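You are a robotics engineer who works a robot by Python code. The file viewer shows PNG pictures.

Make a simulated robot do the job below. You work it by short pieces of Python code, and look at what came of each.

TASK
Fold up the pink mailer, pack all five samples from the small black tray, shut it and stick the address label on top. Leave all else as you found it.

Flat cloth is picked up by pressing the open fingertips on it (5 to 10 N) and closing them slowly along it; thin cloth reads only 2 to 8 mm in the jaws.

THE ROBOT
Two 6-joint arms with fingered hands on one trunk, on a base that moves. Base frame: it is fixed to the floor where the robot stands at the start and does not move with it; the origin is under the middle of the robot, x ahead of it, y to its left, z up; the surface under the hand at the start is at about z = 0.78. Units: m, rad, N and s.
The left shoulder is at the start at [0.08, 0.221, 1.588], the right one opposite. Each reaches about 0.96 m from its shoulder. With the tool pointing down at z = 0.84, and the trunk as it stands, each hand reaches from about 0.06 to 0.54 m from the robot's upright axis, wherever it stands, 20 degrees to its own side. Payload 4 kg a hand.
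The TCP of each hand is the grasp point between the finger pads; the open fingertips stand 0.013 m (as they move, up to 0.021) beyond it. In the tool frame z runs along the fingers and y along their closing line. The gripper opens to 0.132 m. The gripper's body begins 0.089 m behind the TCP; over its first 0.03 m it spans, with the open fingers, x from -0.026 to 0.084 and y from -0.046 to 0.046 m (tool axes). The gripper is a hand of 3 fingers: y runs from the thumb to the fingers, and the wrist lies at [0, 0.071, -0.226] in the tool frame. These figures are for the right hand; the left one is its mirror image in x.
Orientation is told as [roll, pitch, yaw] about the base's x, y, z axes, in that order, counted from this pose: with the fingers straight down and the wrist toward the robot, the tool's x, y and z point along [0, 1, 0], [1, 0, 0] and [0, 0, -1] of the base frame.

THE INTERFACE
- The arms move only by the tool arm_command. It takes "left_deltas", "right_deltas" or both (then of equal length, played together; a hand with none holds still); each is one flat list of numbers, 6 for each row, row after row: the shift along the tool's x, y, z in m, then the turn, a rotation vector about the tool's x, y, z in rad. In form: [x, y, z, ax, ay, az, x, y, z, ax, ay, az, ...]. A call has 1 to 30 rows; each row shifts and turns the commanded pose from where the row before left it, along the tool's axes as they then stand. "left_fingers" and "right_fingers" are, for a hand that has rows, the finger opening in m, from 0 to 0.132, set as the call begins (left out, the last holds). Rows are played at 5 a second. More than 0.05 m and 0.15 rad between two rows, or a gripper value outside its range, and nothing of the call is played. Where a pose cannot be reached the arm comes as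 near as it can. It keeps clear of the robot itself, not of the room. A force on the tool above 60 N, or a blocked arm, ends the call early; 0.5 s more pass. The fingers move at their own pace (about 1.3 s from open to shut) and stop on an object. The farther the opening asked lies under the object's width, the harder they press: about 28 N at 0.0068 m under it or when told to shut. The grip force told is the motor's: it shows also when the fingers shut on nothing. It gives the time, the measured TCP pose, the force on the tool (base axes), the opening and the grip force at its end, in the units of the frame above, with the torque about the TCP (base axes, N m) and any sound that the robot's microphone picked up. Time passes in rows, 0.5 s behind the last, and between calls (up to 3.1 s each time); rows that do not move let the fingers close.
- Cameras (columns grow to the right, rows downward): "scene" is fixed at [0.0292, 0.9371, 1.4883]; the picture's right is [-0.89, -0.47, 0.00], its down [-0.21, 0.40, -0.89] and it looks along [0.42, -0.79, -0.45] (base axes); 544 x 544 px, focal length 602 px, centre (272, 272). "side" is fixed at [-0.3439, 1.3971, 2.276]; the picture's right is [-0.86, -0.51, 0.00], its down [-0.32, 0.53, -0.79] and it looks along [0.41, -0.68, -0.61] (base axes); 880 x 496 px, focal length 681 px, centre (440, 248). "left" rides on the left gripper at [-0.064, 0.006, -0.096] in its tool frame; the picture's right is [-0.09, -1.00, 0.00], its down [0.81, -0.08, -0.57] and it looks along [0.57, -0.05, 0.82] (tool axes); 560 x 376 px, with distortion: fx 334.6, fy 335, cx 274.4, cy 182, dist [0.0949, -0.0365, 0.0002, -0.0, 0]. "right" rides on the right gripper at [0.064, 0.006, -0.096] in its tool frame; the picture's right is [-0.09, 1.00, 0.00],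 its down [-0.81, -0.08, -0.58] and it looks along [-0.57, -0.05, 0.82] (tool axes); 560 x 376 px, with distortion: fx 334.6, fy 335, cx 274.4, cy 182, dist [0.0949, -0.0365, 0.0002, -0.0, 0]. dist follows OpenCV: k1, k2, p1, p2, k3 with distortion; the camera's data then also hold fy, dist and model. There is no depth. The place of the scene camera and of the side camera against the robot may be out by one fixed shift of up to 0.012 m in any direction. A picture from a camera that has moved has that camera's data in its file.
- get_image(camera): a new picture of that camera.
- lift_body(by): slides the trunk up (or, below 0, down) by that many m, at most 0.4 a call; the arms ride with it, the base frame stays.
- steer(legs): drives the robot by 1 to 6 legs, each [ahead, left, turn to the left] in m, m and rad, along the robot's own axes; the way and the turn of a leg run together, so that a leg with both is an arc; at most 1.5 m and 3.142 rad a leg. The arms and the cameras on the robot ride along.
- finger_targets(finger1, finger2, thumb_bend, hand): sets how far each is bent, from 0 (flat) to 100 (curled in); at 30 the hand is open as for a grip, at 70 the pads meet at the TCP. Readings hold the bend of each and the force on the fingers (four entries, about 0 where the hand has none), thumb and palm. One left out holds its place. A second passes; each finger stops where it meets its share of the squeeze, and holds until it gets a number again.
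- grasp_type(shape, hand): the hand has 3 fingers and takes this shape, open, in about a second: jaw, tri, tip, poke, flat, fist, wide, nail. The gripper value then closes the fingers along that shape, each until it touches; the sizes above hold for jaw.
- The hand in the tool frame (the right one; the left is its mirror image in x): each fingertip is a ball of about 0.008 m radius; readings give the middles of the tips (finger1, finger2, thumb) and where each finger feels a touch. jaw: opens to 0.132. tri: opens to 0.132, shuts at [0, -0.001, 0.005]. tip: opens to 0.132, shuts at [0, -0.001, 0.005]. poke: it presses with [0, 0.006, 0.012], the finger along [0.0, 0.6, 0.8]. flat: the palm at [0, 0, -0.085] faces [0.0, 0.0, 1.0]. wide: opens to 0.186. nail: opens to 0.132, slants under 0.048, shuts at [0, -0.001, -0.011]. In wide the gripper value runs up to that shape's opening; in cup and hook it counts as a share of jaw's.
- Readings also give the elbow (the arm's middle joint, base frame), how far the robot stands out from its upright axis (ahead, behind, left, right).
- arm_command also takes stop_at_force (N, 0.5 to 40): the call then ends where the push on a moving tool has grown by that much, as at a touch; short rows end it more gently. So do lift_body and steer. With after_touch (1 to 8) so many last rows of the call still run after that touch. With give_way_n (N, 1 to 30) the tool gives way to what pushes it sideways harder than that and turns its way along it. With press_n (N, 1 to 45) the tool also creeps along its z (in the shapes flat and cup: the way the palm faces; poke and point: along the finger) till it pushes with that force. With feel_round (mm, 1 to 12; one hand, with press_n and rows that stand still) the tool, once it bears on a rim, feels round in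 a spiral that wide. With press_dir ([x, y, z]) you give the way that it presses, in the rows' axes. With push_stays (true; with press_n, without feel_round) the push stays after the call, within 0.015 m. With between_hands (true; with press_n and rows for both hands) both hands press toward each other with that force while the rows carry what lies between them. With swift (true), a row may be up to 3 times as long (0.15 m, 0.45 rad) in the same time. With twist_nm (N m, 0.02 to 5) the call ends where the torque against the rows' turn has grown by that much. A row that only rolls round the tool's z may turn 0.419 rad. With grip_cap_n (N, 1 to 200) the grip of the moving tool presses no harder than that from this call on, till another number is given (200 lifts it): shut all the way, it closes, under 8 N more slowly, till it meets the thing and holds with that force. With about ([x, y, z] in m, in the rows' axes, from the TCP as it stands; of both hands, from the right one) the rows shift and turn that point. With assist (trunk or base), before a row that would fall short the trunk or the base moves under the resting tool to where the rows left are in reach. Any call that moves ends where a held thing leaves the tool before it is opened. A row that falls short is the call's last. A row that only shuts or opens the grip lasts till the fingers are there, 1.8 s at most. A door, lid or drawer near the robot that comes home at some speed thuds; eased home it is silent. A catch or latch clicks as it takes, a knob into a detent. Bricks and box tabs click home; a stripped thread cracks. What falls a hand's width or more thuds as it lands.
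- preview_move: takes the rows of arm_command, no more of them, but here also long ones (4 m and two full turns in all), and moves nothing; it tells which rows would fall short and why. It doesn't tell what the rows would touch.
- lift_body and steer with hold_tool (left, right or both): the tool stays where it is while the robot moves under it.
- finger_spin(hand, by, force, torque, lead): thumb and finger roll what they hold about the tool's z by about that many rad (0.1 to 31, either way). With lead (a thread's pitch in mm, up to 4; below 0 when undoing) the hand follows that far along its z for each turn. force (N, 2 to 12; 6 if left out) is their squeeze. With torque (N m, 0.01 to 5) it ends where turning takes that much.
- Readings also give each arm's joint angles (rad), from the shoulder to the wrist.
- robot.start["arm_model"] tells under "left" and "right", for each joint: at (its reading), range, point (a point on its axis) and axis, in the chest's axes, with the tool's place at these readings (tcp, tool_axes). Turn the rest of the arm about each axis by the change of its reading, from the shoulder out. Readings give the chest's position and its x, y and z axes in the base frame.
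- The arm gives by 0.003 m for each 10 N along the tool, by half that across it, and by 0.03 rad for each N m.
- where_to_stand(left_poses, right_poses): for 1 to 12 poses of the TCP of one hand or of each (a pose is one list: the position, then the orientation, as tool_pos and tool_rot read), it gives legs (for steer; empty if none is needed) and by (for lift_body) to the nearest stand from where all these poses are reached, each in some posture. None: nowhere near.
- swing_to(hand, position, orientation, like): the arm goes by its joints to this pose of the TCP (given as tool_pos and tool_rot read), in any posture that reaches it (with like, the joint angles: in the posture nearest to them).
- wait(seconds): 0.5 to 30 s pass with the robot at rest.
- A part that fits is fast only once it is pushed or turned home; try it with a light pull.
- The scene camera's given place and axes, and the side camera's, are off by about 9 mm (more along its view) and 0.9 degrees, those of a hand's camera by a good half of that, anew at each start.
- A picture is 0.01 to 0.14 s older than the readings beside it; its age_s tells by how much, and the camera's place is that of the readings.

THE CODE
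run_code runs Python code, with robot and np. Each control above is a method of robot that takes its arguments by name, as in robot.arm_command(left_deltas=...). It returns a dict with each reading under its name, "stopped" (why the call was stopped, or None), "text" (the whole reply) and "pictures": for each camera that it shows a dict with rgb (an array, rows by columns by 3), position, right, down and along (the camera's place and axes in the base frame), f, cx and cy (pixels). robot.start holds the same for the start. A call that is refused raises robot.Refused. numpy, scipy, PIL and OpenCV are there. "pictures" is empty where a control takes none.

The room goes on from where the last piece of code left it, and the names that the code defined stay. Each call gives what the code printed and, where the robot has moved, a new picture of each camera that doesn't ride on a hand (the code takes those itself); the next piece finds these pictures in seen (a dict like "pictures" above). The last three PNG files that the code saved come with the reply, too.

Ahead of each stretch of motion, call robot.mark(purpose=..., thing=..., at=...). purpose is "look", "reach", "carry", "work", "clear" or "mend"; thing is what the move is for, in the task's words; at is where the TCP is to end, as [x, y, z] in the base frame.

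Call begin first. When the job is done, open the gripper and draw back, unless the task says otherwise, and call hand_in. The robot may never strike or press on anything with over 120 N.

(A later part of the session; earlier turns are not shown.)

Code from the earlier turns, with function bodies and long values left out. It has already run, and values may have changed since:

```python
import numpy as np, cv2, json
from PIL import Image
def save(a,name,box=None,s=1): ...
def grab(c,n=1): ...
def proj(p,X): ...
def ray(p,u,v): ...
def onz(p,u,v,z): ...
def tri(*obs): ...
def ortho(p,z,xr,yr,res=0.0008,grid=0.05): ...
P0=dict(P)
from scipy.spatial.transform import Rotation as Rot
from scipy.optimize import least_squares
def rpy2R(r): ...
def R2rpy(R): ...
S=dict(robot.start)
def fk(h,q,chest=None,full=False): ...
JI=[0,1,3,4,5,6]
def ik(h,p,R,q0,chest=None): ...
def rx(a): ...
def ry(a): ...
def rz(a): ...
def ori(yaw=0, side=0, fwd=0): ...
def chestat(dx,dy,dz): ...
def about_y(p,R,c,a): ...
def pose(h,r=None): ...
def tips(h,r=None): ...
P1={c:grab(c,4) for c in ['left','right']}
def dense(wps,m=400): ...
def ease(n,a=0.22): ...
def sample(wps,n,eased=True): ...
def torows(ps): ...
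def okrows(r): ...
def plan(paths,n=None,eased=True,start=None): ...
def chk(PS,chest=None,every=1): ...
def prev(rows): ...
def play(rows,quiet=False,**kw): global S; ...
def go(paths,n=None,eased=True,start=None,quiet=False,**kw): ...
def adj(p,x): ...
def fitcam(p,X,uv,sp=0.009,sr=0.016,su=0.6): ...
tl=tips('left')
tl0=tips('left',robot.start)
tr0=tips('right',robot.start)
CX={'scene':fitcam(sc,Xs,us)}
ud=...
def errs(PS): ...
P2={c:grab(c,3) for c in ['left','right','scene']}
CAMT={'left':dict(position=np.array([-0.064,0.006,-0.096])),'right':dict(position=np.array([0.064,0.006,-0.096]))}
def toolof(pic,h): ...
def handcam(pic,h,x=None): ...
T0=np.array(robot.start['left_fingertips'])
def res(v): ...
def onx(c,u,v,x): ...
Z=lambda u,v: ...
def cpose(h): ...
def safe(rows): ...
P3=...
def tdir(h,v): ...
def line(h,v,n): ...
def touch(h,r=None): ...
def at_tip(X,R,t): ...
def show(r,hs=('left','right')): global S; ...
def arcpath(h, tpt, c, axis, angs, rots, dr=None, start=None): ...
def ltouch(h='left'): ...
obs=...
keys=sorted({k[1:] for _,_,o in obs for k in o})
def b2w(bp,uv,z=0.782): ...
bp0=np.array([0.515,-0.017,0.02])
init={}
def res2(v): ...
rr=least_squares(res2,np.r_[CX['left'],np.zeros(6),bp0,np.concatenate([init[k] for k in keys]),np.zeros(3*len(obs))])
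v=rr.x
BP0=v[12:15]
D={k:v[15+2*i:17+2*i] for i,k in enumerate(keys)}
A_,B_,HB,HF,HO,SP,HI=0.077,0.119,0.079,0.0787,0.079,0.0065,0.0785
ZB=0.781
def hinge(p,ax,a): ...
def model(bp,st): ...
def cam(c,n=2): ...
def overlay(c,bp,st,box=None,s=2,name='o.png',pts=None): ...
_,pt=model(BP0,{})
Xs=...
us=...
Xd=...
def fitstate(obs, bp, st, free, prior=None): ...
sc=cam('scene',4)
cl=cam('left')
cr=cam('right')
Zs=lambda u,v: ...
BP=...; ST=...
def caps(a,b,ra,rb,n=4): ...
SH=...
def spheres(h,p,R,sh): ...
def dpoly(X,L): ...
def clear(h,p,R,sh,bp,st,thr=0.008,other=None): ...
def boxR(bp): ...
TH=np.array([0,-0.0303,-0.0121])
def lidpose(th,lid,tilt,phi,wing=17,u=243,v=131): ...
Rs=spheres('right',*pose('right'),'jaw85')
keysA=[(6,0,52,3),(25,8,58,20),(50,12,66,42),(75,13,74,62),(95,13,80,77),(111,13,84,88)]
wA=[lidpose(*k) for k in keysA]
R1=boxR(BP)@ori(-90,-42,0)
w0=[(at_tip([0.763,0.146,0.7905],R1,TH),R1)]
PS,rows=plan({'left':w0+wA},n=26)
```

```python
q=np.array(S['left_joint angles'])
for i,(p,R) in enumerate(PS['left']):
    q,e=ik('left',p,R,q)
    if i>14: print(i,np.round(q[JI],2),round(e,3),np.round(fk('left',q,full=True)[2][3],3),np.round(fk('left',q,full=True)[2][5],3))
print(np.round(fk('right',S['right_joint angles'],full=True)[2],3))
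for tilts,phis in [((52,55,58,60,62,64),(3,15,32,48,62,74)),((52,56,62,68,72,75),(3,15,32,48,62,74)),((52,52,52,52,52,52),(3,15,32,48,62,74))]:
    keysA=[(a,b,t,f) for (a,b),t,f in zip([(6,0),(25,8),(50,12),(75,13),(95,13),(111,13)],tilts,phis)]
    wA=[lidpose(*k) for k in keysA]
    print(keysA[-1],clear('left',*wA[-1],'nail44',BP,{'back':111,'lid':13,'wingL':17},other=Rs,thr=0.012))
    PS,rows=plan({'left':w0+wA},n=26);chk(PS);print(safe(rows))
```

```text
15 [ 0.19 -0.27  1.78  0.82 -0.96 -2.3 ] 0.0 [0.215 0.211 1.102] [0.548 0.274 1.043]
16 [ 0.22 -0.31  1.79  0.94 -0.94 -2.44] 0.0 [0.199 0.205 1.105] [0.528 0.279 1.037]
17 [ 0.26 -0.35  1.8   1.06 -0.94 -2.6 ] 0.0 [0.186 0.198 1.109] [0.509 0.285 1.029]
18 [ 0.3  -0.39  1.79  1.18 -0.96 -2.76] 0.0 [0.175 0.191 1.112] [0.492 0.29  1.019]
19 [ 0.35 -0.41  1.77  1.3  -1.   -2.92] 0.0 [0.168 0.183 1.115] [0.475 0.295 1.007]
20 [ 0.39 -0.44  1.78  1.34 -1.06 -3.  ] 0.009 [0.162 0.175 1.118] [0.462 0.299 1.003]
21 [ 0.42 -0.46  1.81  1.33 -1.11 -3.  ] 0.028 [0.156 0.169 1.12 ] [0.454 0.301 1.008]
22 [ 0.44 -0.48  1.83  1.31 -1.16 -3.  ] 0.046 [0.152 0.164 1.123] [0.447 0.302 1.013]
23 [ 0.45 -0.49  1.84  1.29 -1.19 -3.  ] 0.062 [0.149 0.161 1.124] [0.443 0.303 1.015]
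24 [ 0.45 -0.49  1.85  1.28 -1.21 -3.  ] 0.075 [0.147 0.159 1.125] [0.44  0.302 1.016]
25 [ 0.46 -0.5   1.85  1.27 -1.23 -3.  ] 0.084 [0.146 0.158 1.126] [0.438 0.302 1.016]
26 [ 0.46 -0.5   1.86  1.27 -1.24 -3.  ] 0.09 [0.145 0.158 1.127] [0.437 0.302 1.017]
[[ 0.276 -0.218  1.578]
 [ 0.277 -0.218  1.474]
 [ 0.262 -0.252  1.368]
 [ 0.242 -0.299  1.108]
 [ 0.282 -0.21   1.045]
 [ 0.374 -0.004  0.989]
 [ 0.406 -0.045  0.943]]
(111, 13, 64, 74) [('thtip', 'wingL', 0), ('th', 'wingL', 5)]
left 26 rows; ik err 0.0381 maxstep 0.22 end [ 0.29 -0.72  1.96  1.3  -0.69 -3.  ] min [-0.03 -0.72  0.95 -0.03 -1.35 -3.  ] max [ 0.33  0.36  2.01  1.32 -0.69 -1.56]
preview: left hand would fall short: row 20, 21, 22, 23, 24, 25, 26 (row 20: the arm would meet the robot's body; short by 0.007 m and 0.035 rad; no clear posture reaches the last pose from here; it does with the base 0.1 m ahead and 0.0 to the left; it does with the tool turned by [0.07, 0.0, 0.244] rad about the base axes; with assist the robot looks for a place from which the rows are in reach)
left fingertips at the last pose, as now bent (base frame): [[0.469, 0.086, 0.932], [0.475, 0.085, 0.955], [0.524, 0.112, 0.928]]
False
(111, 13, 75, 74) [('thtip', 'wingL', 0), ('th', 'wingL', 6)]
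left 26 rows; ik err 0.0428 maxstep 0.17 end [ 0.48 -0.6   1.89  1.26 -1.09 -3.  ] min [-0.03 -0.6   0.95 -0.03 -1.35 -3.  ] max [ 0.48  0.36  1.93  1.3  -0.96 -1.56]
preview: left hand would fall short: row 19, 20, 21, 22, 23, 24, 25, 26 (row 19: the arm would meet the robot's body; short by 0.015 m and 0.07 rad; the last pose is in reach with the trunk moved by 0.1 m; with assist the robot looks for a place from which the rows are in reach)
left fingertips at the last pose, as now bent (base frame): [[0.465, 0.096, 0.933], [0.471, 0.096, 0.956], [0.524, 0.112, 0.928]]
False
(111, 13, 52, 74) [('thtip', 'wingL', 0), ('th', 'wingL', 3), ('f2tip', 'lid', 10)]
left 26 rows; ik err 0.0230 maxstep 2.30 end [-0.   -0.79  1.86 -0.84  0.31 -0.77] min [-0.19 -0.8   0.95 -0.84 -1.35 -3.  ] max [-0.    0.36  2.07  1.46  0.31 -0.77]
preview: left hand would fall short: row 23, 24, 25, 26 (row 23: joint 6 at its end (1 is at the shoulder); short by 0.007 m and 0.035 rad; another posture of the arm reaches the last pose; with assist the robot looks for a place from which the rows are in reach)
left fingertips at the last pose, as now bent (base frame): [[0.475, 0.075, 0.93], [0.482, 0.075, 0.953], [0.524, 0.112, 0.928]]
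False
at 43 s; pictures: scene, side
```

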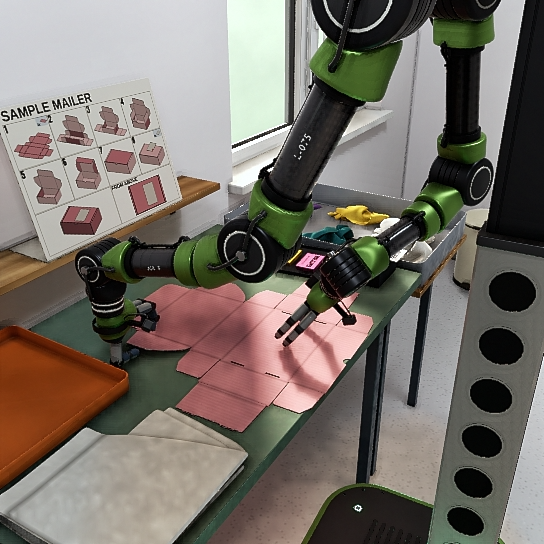

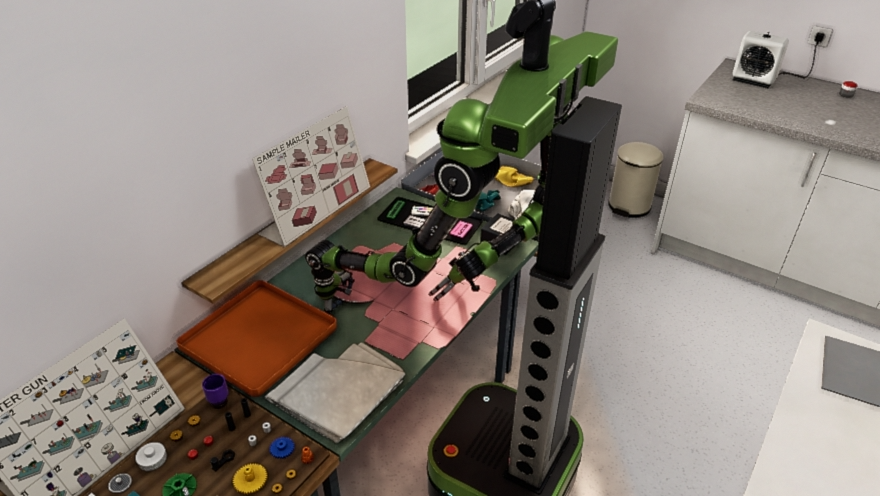

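```python
keysA=[(6,0,52,3),(25,8,56,17),(50,12,60,36),(75,13,64,54),(95,13,68,68),(111,13,70,78)]
wA=[lidpose(*k) for k in keysA]
print(clear('left',*wA[-1],'nail44',BP,{'back':111,'lid':13,'wingL':17},other=Rs,thr=0.015))
later={'earB0':('left',[0.615,0.15,0.825],ori(-90,-55,0)),'earB1':('left',[0.54,0.075,0.825],ori(-90,-55,0)),
'front0':('left',[0.40,0.07,0.785],ori(0,0,52)),'front1':('left',[0.50,0.07,0.86],ori(0,0,45)),
'side0':('left',[0.52,0.235,0.795],ori(-90,-25,0)),'side1':('left',[0.52,0.07,0.92],ori(-90,-50,0)),'pinch':('left',[0.52,0.095,0.82],ori(-90,0,0)),
'Rlean':('right',)+pose('right'),'Rvert':('right',[0.515,-0.06,0.795],ori(90,0,3)),'Rside0':('right',[0.52,-0.275,0.795],ori(90,25,0)),'Rside1':('right',[0.52,-0.11,0.92],ori(90,50,0)),'Rpinch':('right',[0.52,-0.135,0.82],ori(90,0,0))}
for dx,dz in [(0.05,-0.115),(0.1,-0.115),(0.05,-0.05)]:
    print('stand',dx,dz);q=np.array(S['left_joint angles'])
    for k,(p,R) in zip(keysA,wA):
        q,e=ik('left',p,R,q,chestat(dx,0,dz));print('  ',k,np.round(q[JI],2),round(e,3),np.round(fk('left',q,chestat(dx,0,dz),True)[2][3]-[dx,0,0],2))
    for k,(h,p,R) in later.items():
        q,e=ik(h,np.array(p),R,S[h+'_joint angles'],chestat(dx,0,dz));print('  ',k,np.round(q[JI],2),round(e,3),np.round(fk(h,q,chestat(dx,0,dz),True)[2][3]-[dx,0,0],2))
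```

```text
[('thtip', 'wingL', 0), ('th', 'wingL', 6)]
stand 0.05 -0.115
   (6, 0, 52, 3) [-0.03  0.81  0.21  0.19 -0.86 -1.61] 0.042 [0.38 0.21 1.24]
   (25, 8, 56, 17) [ 0.02  0.58  0.73  0.33 -1.05 -1.78] 0.0 [0.32 0.22 1.18]
   (50, 12, 60, 36) [ 0.06  0.19  1.38  0.46 -1.02 -1.9 ] 0.0 [0.19 0.23 1.11]
   (75, 13, 64, 54) [ 0.12 -0.08  1.63  0.76 -0.82 -2.24] 0.0 [0.09 0.22 1.1 ]
   (95, 13, 68, 68) [ 0.19 -0.23  1.64  1.24 -0.73 -2.81] 0.0 [0.03 0.21 1.1 ]
   (111, 13, 70, 78) [ 0.23 -0.32  1.67  1.36 -0.76 -3.  ] 0.027 [-0.    0.2   1.11]
   earB0 [ 0.15  0.37  0.94  0.26 -1.36 -1.78] 0.0 [0.25 0.25 1.14]
   earB1 [-0.    0.11  1.3   0.26 -1.41 -1.61] 0.0 [0.16 0.22 1.1 ]
   front0 [-0.84 -0.41  1.69 -0.17 -1.15  0.9 ] 0.0 [0.   0.31 1.11]
   front1 [-0.52 -0.21  1.81 -0.04 -1.52  0.53] 0.0 [0.04 0.24 1.1 ]
   side0 [ 0.12  0.05  1.42 -0.26 -1.45 -1.66] 0.0 [0.14 0.23 1.1 ]
   side1 [-0.06  0.02  1.71  0.18 -1.73 -1.48] 0.0 [0.13 0.22 1.1 ]
   pinch [-0.47  0.16  1.33 -0.63 -1.8  -1.16] 0.0 [0.17 0.18 1.11]
   Rlean [-0.72 -0.1   1.46 -0.84 -1.48 -0.49] 0.0 [ 0.08 -0.22  1.1 ]
   Rvert [-0.56  0.19  1.22 -0.61 -1.75 -1.  ] 0.0 [ 0.17 -0.16  1.11]
   Rside0 [ 0.22  0.07  1.4  -0.26 -1.42 -1.75] 0.0 [ 0.14 -0.23  1.1 ]
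   Rside1 [ 0.04  0.02  1.71  0.18 -1.74 -1.58] 0.0 [ 0.13 -0.22  1.1 ]
   Rpinch [-0.38  0.12  1.39 -0.65 -1.76 -1.23] 0.0 [ 0.16 -0.19  1.11]
stand 0.1 -0.115
   (6, 0, 52, 3) [-0.02  0.78  0.21  0.24 -0.92 -1.69] 0.014 [0.37 0.22 1.23]
   (25, 8, 56, 17) [ 0.02  0.38  1.06  0.31 -1.17 -1.74] 0.0 [0.25 0.22 1.14]
   (50, 12, 60, 36) [ 0.06  0.05  1.55  0.46 -1.05 -1.89] 0.0 [0.14 0.22 1.1 ]
   (75, 13, 64, 54) [ 0.14 -0.21  1.76  0.78 -0.82 -2.27] 0.0 [0.04 0.21 1.1 ]
   (95, 13, 68, 68) [ 0.24 -0.36  1.74  1.27 -0.76 -2.87] 0.0 [-0.01  0.2   1.11]
   (111, 13, 70, 78) [ 0.28 -0.44  1.77  1.34 -0.81 -3.  ] 0.033 [-0.04  0.19  1.12]
   earB0 [ 0.17  0.2   1.18  0.26 -1.43 -1.78] 0.0 [0.19 0.24 1.11]
   earB1 [-0.   -0.03  1.46  0.26 -1.44 -1.6 ] 0.0 [0.11 0.22 1.1 ]
   front0 [-1.06 -0.48  1.73 -0.2  -1.16  1.13] 0.0 [0.01 0.34 1.12]
   front1 [-0.62 -0.33  1.9  -0.05 -1.51  0.62] 0.0 [0.01 0.27 1.11]
   side0 [ 0.13 -0.09  1.57 -0.26 -1.45 -1.68] 0.0 [0.09 0.22 1.1 ]
   side1 [-0.07 -0.11  1.85  0.18 -1.73 -1.47] 0.0 [0.08 0.22 1.1 ]
   pinch [-0.52  0.04  1.48 -0.62 -1.86 -1.12] 0.0 [0.13 0.19 1.1 ]
   Rlean [-0.83 -0.19  1.55 -0.82 -1.56 -0.42] 0.0 [ 0.06 -0.25  1.1 ]
   Rvert [-0.62  0.07  1.37 -0.59 -1.81 -0.96] 0.0 [ 0.13 -0.18  1.1 ]
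   Rside0 [ 0.25 -0.07  1.55 -0.26 -1.42 -1.79] 0.0 [ 0.09 -0.22  1.1 ]
   Rside1 [ 0.05 -0.11  1.85  0.18 -1.75 -1.59] 0.0 [ 0.08 -0.22  1.1 ]
   Rpinch [-0.43 -0.01  1.54 -0.64 -1.81 -1.2 ] 0.0 [ 0.11 -0.21  1.1 ]
stand 0.05 -0.05
   (6, 0, 52, 3) [-0.05  0.73  0.21  0.13 -0.71 -1.53] 0.075 [0.36 0.21 1.29]
   (25, 8, 56, 17) [ 0.01  0.75  0.21  0.41 -0.69 -1.9 ] 0.013 [0.36 0.22 1.29]
   (50, 12, 60, 36) [ 0.06  0.23  1.13  0.54 -0.84 -2.02] 0.0 [0.2  0.23 1.18]
   (75, 13, 64, 54) [ 0.12 -0.04  1.4   0.92 -0.68 -2.46] 0.0 [0.1  0.22 1.16]
   (95, 13, 68, 68) [ 0.19 -0.18  1.42  1.37 -0.68 -3.  ] 0.008 [0.05 0.22 1.16]
   (111, 13, 70, 78) [ 0.2  -0.28  1.53  1.32 -0.69 -3.  ] 0.05 [0.01 0.21 1.17]
   earB0 [ 0.15  0.58  0.34  0.31 -0.99 -1.9 ] 0.0 [0.32 0.26 1.25]
   earB1 [-0.    0.19  0.99  0.28 -1.2  -1.67] 0.0 [0.19 0.22 1.18]
   front0 [-0.84 -0.33  1.42 -0.19 -0.96  0.94] 0.0 [0.02 0.28 1.17]
   front1 [-0.52 -0.18  1.59 -0.04 -1.33  0.53] 0.0 [0.05 0.24 1.16]
   side0 [ 0.12  0.11  1.15 -0.28 -1.24 -1.6 ] 0.0 [0.16 0.23 1.17]
   side1 [-0.06  0.03  1.52  0.17 -1.54 -1.52] 0.0 [0.13 0.22 1.16]
   pinch [-0.47  0.22  1.05 -0.61 -1.63 -1.03] 0.0 [0.19 0.17 1.18]
   Rlean [-0.72 -0.02  1.17 -0.87 -1.34 -0.33] 0.0 [ 0.1  -0.2   1.16]
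   Rvert [-0.56  0.28  0.89 -0.6  -1.55 -0.86] 0.0 [ 0.2  -0.15  1.19]
   Rside0 [ 0.21  0.13  1.12 -0.27 -1.21 -1.69] 0.0 [ 0.16 -0.24  1.17]
   Rside1 [ 0.04  0.03  1.52  0.18 -1.55 -1.62] 0.0 [ 0.13 -0.22  1.17]
   Rpinch [-0.38  0.17  1.12 -0.64 -1.59 -1.1 ] 0.0 [ 0.17 -0.18  1.18]
at 43 s; pictures: none, as the robot has not moved
```

```python
def lidpose(th,lid,tilt,phi,yaw=-90,u=266,v=139,wing=18):
    _,pt=model(BP,{'back':th,'lid':lid,'wingL':wing});X=pt('wingL',u,v,-9)
    R=boxR(BP)@ry(-phi)@ori(0,0,0)@np.eye(3);R=boxR(BP)@rz(yaw+90)@ry(-phi)@ori(-90,-tilt,0);return at_tip(X,R,TH),R
keysA=[(4,0,50,6,-90,262,137),(18,5,58,10,-90,266,139),(40,11,70,12,-90),(65,14,76,12,-90),(90,14.5,78,12,-92),(111,14.5,78,12,-96)]
wA=[lidpose(*k) for k in keysA]
for th in np.arange(10,112,10):
    k=[np.interp(th,[a[0] for a in keysA],[a[i] for a in keysA]) for i in range(5)]
    p,R=lidpose(*k);print(np.round(k),np.round(p+R@TH,3),clear('left',p,R,'nail44',BP,{'back':k[0],'lid':k[1],'wingL':18},other=Rs,thr=0.012))
w0=[(at_tip([0.772,0.144,0.7905],R1,TH),R1)]
PS,rows=plan({'left':w0+wA},n=24);chk(PS);print(safe(rows))
```

```text
[ 10.   2.  53.   8. -90.] [0.783 0.115 0.819] [('thtip', 'wingL', 0), ('th', 'wingL', 4)]
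[ 20.   6.  59.  10. -90.] [0.771 0.116 0.856] [('thtip', 'wingL', 0), ('th', 'wingL', 5)]
[ 30.   8.  65.  11. -90.] [0.752 0.116 0.889] [('thtip', 'wingL', 0), ('th', 'wingL', 6)]
[ 40.  11.  70.  12. -90.] [0.727 0.116 0.918] [('thtip', 'wingL', 0), ('th', 'wingL', 7)]
[ 50.  12.  72.  12. -90.] [0.699 0.117 0.939] [('thtip', 'wingL', 0), ('th', 'wingL', 6)]
[ 60.  13.  75.  12. -90.] [0.668 0.118 0.955] [('thtip', 'wingL', 0), ('th', 'wingL', 6)]
[ 70.  14.  76.  12. -90.] [0.636 0.118 0.965] [('thtip', 'wingL', 0), ('th', 'wingL', 5)]
[ 80.  14.  77.  12. -91.] [0.603 0.119 0.968] [('thtip', 'wingL', 0), ('th', 'wingL', 4)]
[ 90.  14.  78.  12. -92.] [0.57  0.119 0.966] [('thtip', 'wingL', 0), ('th', 'wingL', 3)]
[100.  14.  78.  12. -94.] [0.538 0.12  0.958] [('thtip', 'wingL', 0), ('th', 'wingL', 2)]
[110.  14.  78.  12. -96.] [0.508 0.121 0.945] [('thtip', 'wingL', 0), ('th', 'wingL', 1)]
left 24 rows; ik err 0.0000 maxstep 0.12 end [ 0.38 -0.38  1.98  0.68 -1.75 -2.07] min [-0.03 -0.38  0.9  -0.03 -1.75 -2.07] max [ 0.38  0.39  1.98  0.69 -1.21 -1.56]
True
at 43 s; pictures: scene, side
```

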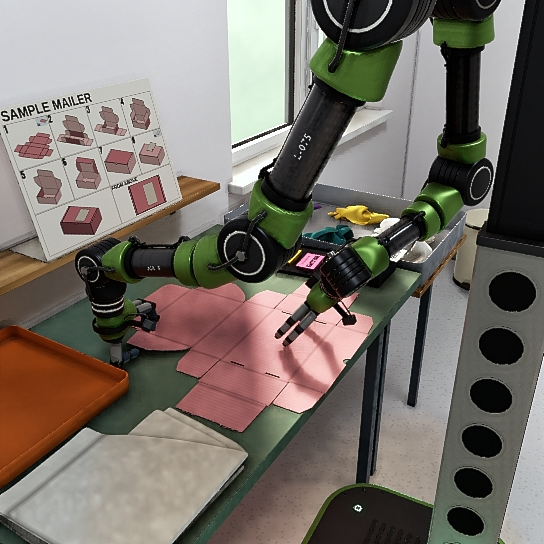

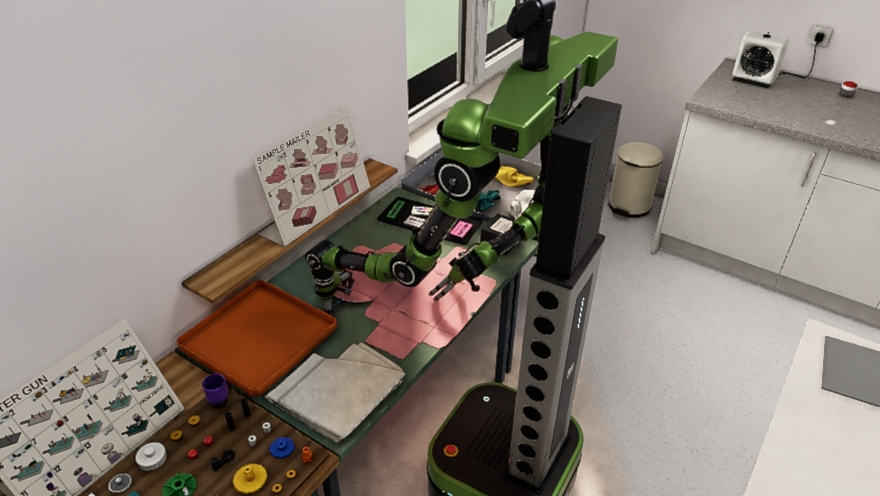

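```python
robot.mark(purpose='work',thing='pink mailer',at=[float(x) for x in wA[0][0]])
w0=[(at_tip([0.768,0.150,0.7905],R1,TH),R1)]
r=go({'left':w0+wA[:1]},n=7,stop_at_force=6)
cl=cam('left');save(cl['rgb'],'l.png',None,2)
overlay(cam('scene'),BP,{'back':4,'wingL':18},(70,260,270,400),5,'a.png')
```

```text
t 45.7 stopped None
left pos [0.7805, 0.0844, 0.8097] rot [  9.  -49.7 -98. ] F [-0.8, 0.3, -1.1] T [-0.04, 0.01, 0.02] open 0.044 grip 0.1
    ff [0.0, 0.0, 0.0, 0.1, 0.8, 0.1] bend [61.0, 61.0, 48.0] q [-0.019, 0.344, 0.0, 0.963, 0.188, -1.211, -1.637]
    tips [[0.7651, 0.0746, 0.8378], [0.7896, 0.0742, 0.8401], [0.7828, 0.1141, 0.7936]] touch [None, None, array([0.7809, 0.1106, 0.8013])]
  err left [-0.1 -0.3  0. ] mm [-0.   0.2  0. ]
at 46 s; pictures: scene, side, l.png, a.png
```

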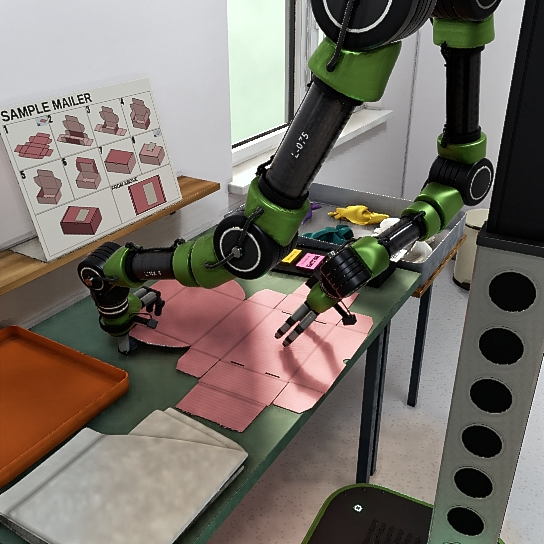

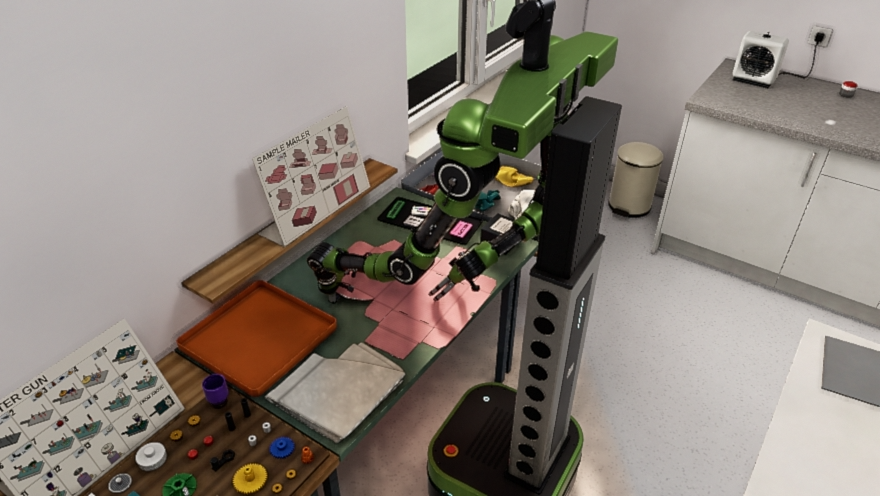

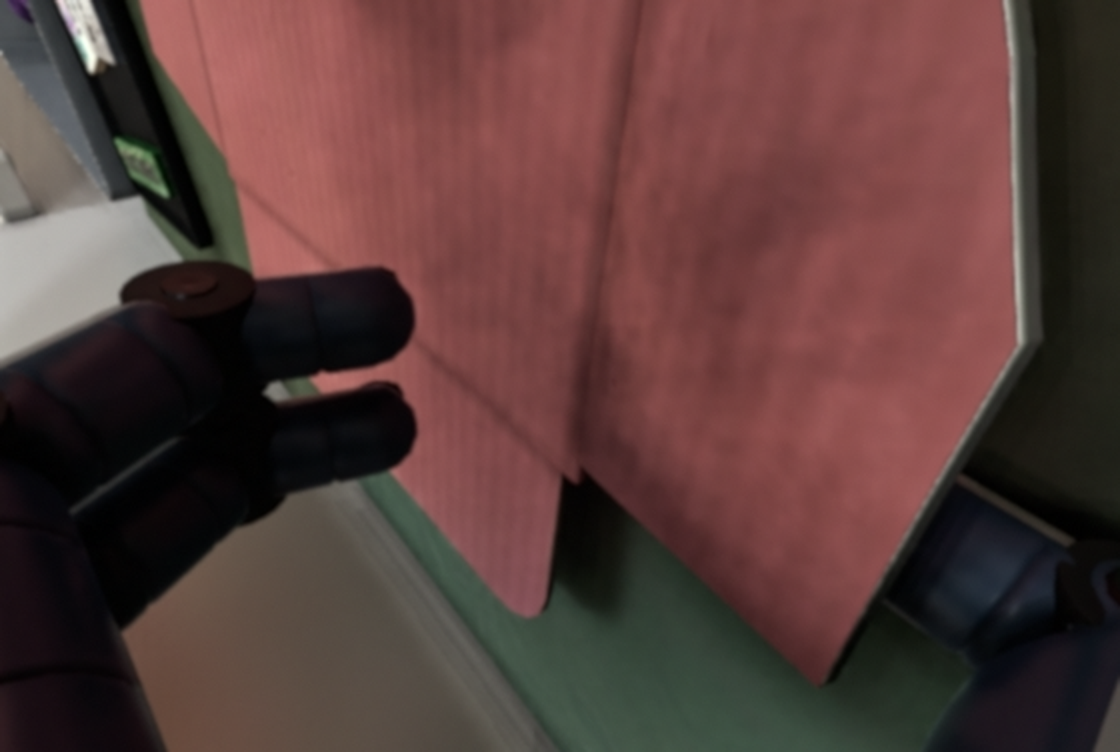

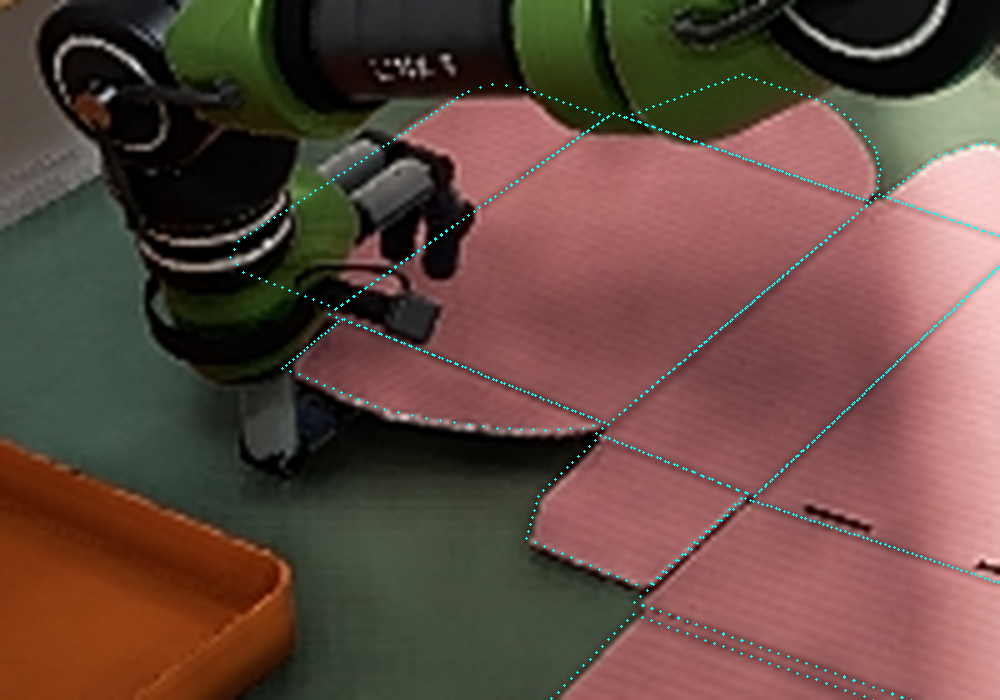

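```python
def lidkey(th):
    return [np.interp(th,[a[0] for a in keysA],[a[i] for a in keysA]) for i in range(5)]
w=[lidpose(*lidkey(t)) for t in (12,24,37,50)]
robot.mark(purpose='work',thing='pink mailer',at=[float(x) for x in w[-1][0]])
r=go({'left':w},n=10)
st={'back':50,'lid':12,'wingL':18}
overlay(cam('left'),BP,st,None,2,'l.png');overlay(cam('right'),BP,st,None,2,'r.png')
overlay(cam('scene'),BP,st,(80,180,380,420),4,'a.png')
```

```text
t 48.2 stopped None
left pos [0.6937, 0.0949, 0.9636] rot [  35.9  -68.9 -124.6] F [1.2, 1.1, -1.4] T [-0.04, -0.05, -0.04] open 0.0439 grip 0.1
    ff [0.1, 0.0, 0.0, 0.1, 1.9, 0.0] bend [61.0, 61.0, 48.0] q [0.178, 0.031, 0.0, 1.639, 0.597, -1.581, -1.792]
    tips [[0.6751, 0.0971, 0.9914], [0.6992, 0.0969, 0.9964], [0.6996, 0.1161, 0.9379]] touch [None, None, array([0.6935, 0.1124, 0.9418])]
  err left [-0.1 -1.5 -0.4] mm [-0.2 -0.2  0.5]
at 48 s; pictures: scene, side, l.png, r.png, a.png
```

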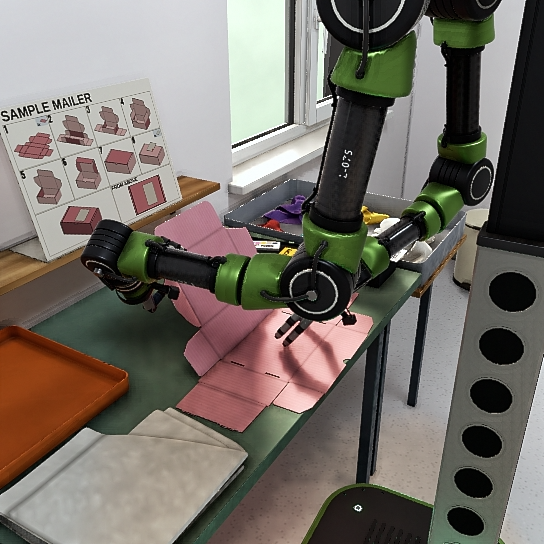

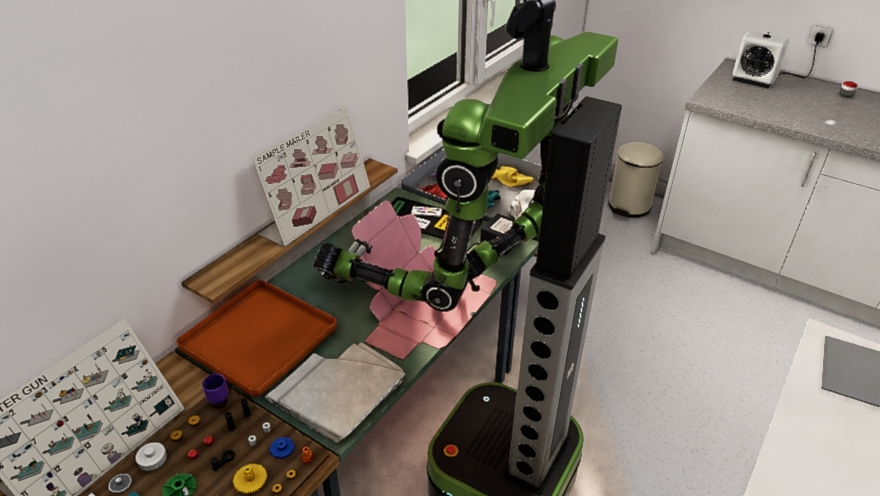

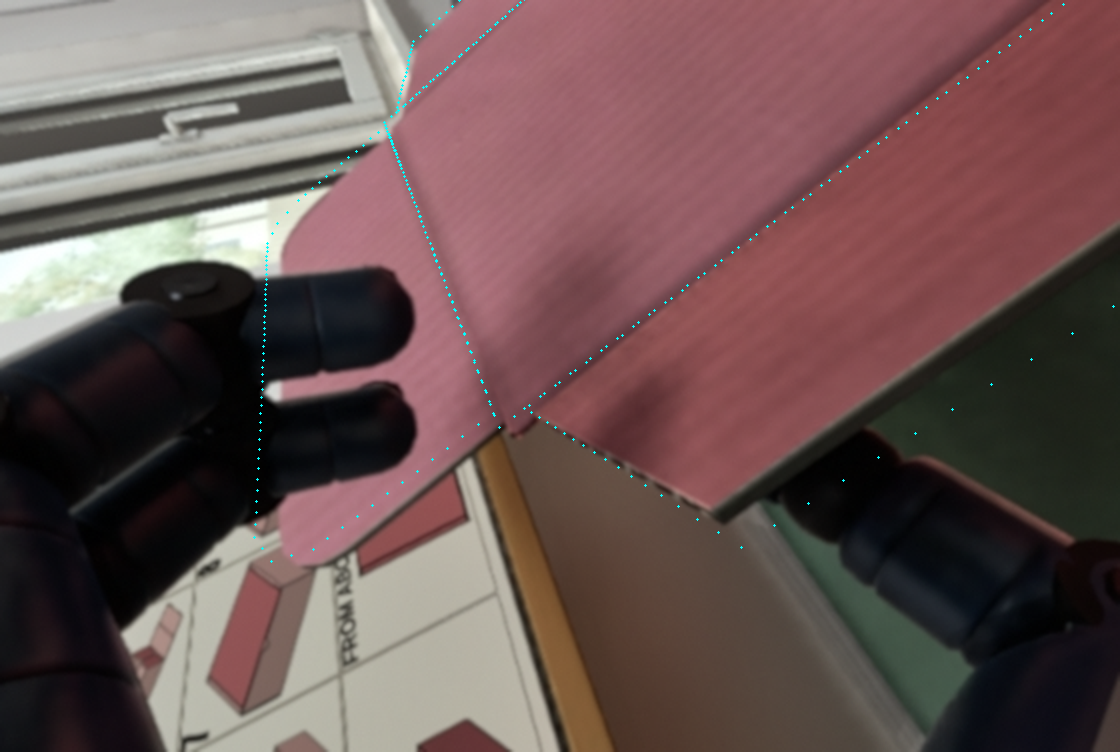

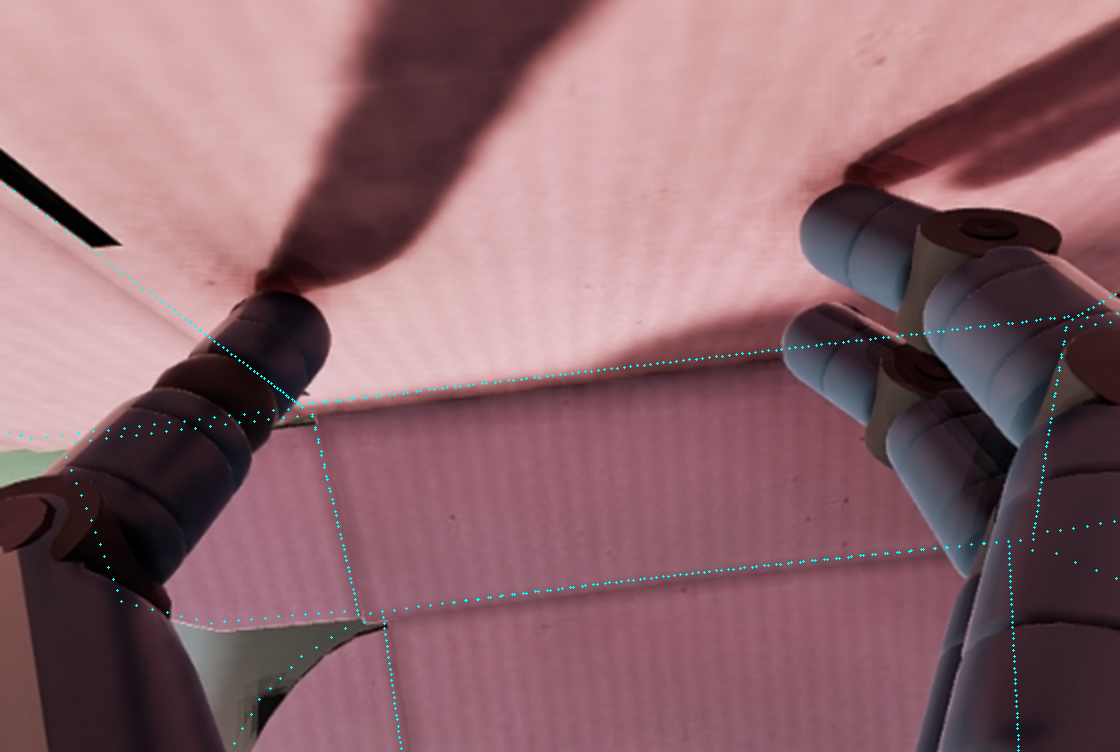

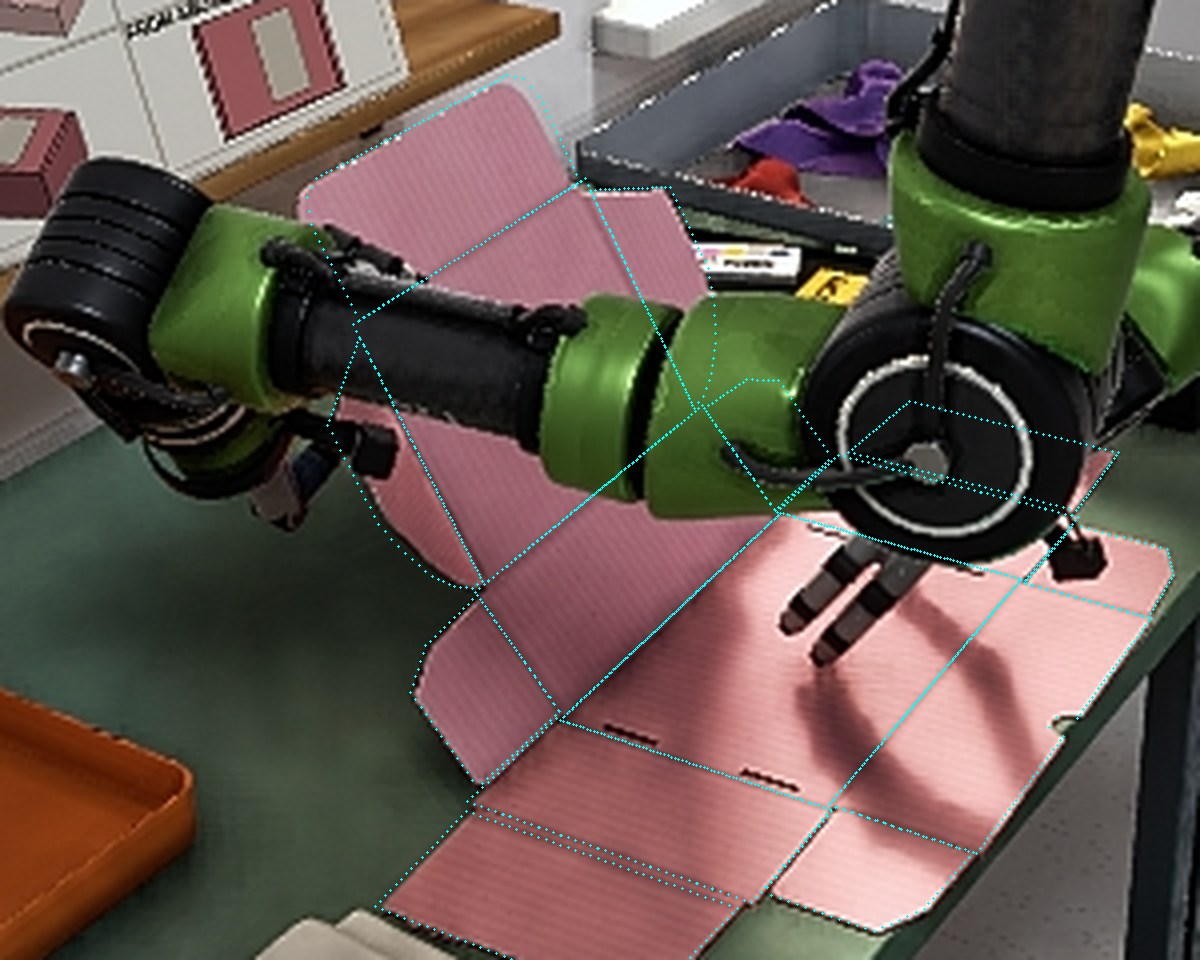

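```python
w=[lidpose(*lidkey(t)[:1],12,*lidkey(t)[2:],u=266,v=138,wing=25) for t in (62,74,86,98,110)]
for t,(p,R) in zip((62,74,86,98,110),w): print(clear('left',p,R,'nail44',BP,{'back':t,'lid':12,'wingL':27},other=Rs,thr=0.008))
PS,rows=plan({'left':w},n=10)
if safe(rows):
    robot.mark(purpose='work',thing='pink mailer',at=[float(x) for x in w[-1][0]])
    r=play(rows);errs(PS)
    st={'back':110,'lid':12,'wingL':25}
    cl,cr,sc,sd=cam('left'),cam('right'),cam('scene'),cam('side')
    overlay(cl,BP,st,None,2,'l.png');overlay(cr,BP,st,None,2,'r.png')
    overlay(sc,BP,st,(130,180,430,420),4,'a.png')
```

```text
[('thtip', 'wingL', 1)]
[('thtip', 'wingL', 1), ('th', 'wingL', 7)]
[('thtip', 'wingL', 1), ('th', 'wingL', 6)]
[('thtip', 'wingL', 1), ('th', 'wingL', 5)]
[('thtip', 'wingL', 1), ('th', 'wingL', 4)]
t 50.7 stopped None
left pos [0.5012, 0.1047, 0.9742] rot [  45.1  -73.  -140.9] F [1.0, -0.8, -0.4] T [-0.03, -0.05, 0.0] open 0.0435 grip 0.1
    ff [0.0, 0.1, 0.2, 0.0, 1.0, 0.1] bend [61.0, 61.0, 48.0] q [0.384, -0.375, 0.0, 1.99, 0.677, -1.761, -2.07]
    tips [[0.4835, 0.1118, 1.0018], [0.5075, 0.1088, 1.0067], [0.5094, 0.1226, 0.9467]] touch [None, None, array([0.5034, 0.1119, 0.9438])]
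  err left [-0.2  2.7  1.5] [ 0.2  0.  -0.2]
at 51 s; pictures: scene, side, l.png, r.png, a.png
```

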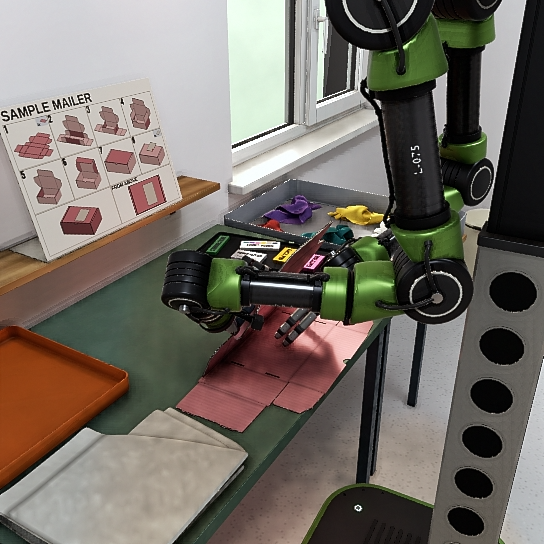

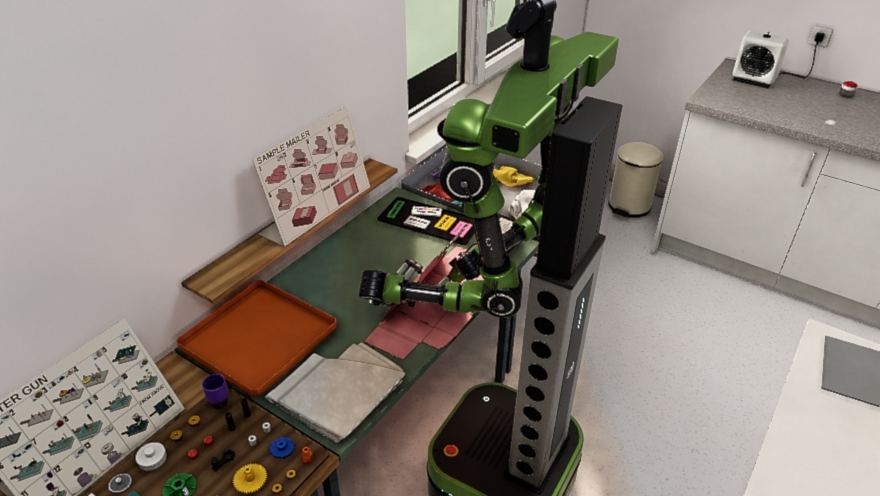

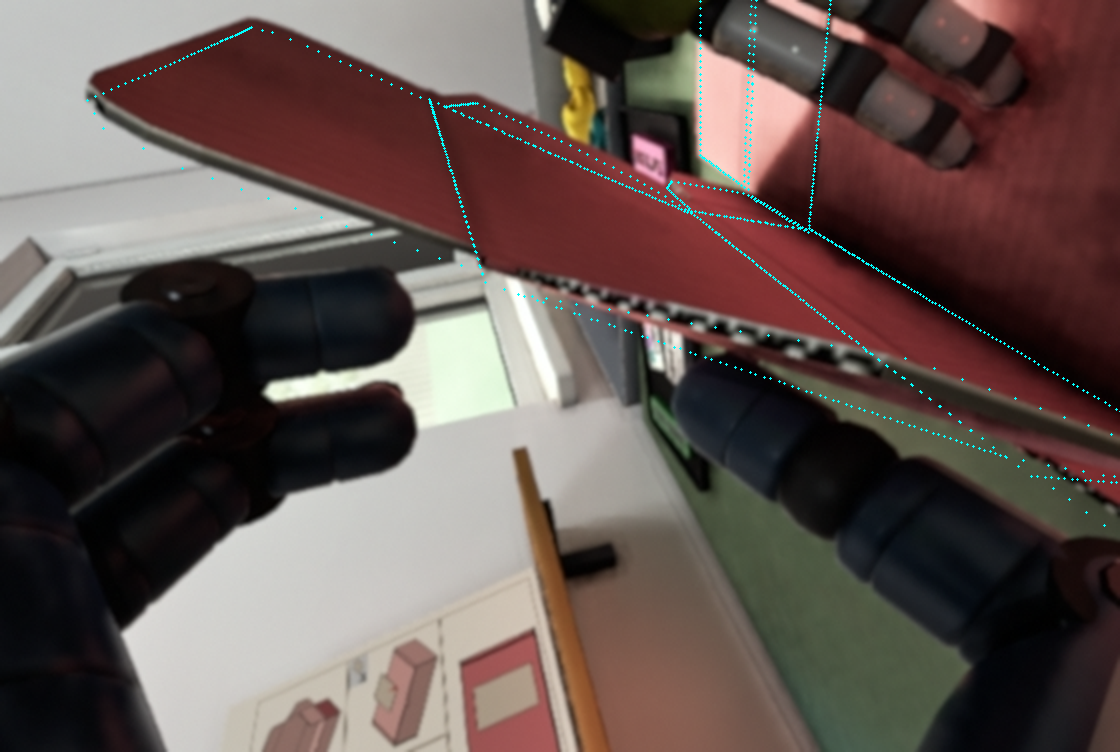

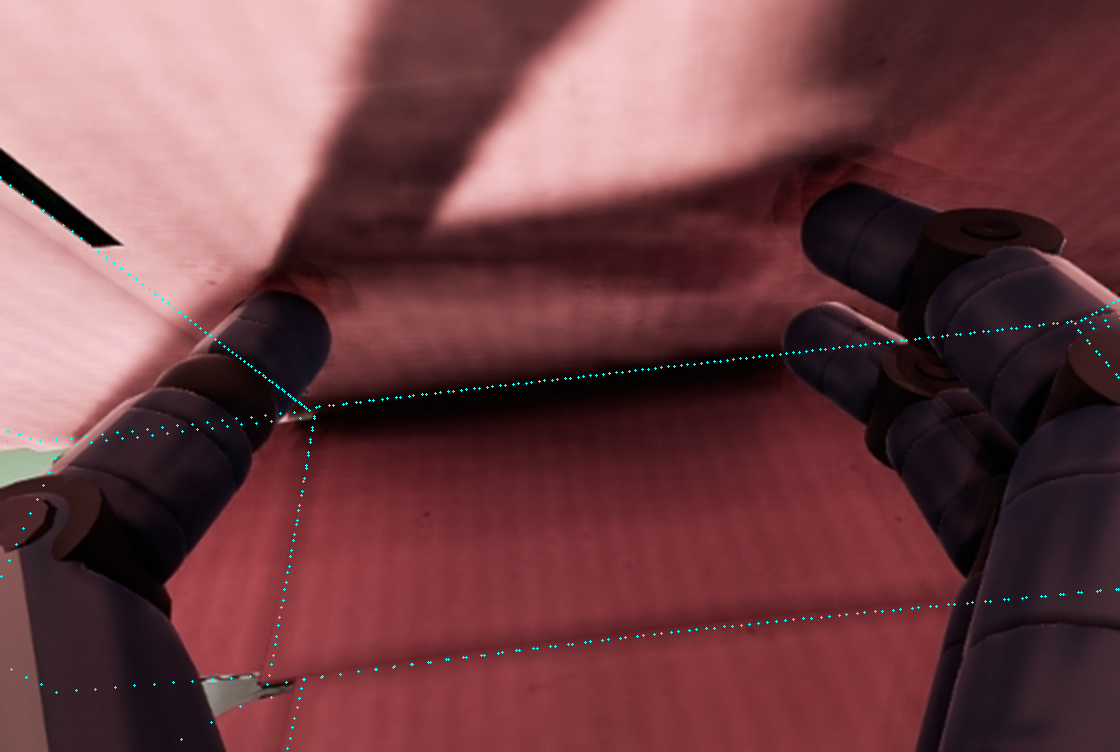

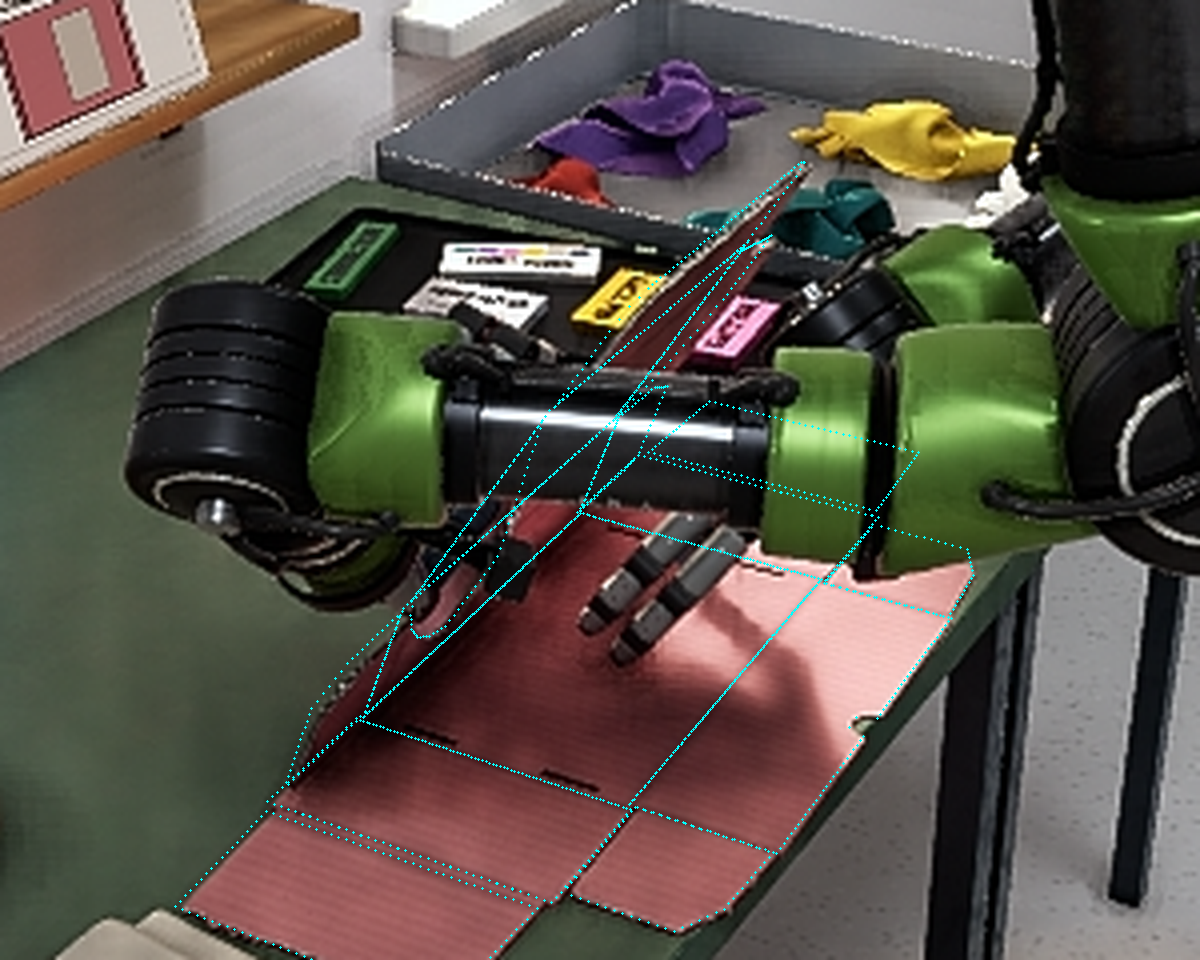

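```python
w=[lidpose(*lidkey(t)[:1],l,*lidkey(t)[2:],u=u_,v=v_,wing=wg) for t,l,u_,v_,wg in ((98,5,265,140,18),(86,0,262,146,12),(78,0,255,156,8))]
robot.mark(purpose='clear',thing='pink mailer',at=[float(x) for x in w[-1][0]])
r=go({'left':w},n=7)
st={'back':89,'lid':0,'wingL':13}
cl,cr,sc,sd=cam('left'),cam('right'),cam('scene'),cam('side')
overlay(cl,BP,st,None,2,'l.png');overlay(cr,BP,st,None,2,'r.png')
overlay(sc,BP,st,(130,180,430,420),4,'a.png')
```

```text
t 52.8 stopped None
left pos [0.6312, 0.1163, 0.9815] rot [  43.6  -72.3 -134.6] F [0.2, 0.1, -0.1] T [0.0, -0.01, -0.02] open 0.0435 grip 0.0
    ff [0.0, 0.0, 0.1, 0.0, 0.5, 0.0] bend [61.0, 61.0, 48.0] q [0.288, -0.086, 0.0, 1.77, 0.679, -1.695, -1.888]
    tips [[0.6129, 0.1214, 1.0091], [0.637, 0.1205, 1.0141], [0.6379, 0.1352, 0.9542]] touch [None, None, array([0.631 , 0.132 , 0.9559])]
  err left [-0.4  0.   0.6] mm [ 0.  -0.1 -0.2]
at 53 s; pictures: scene, side, l.png, r.png, a.png
```

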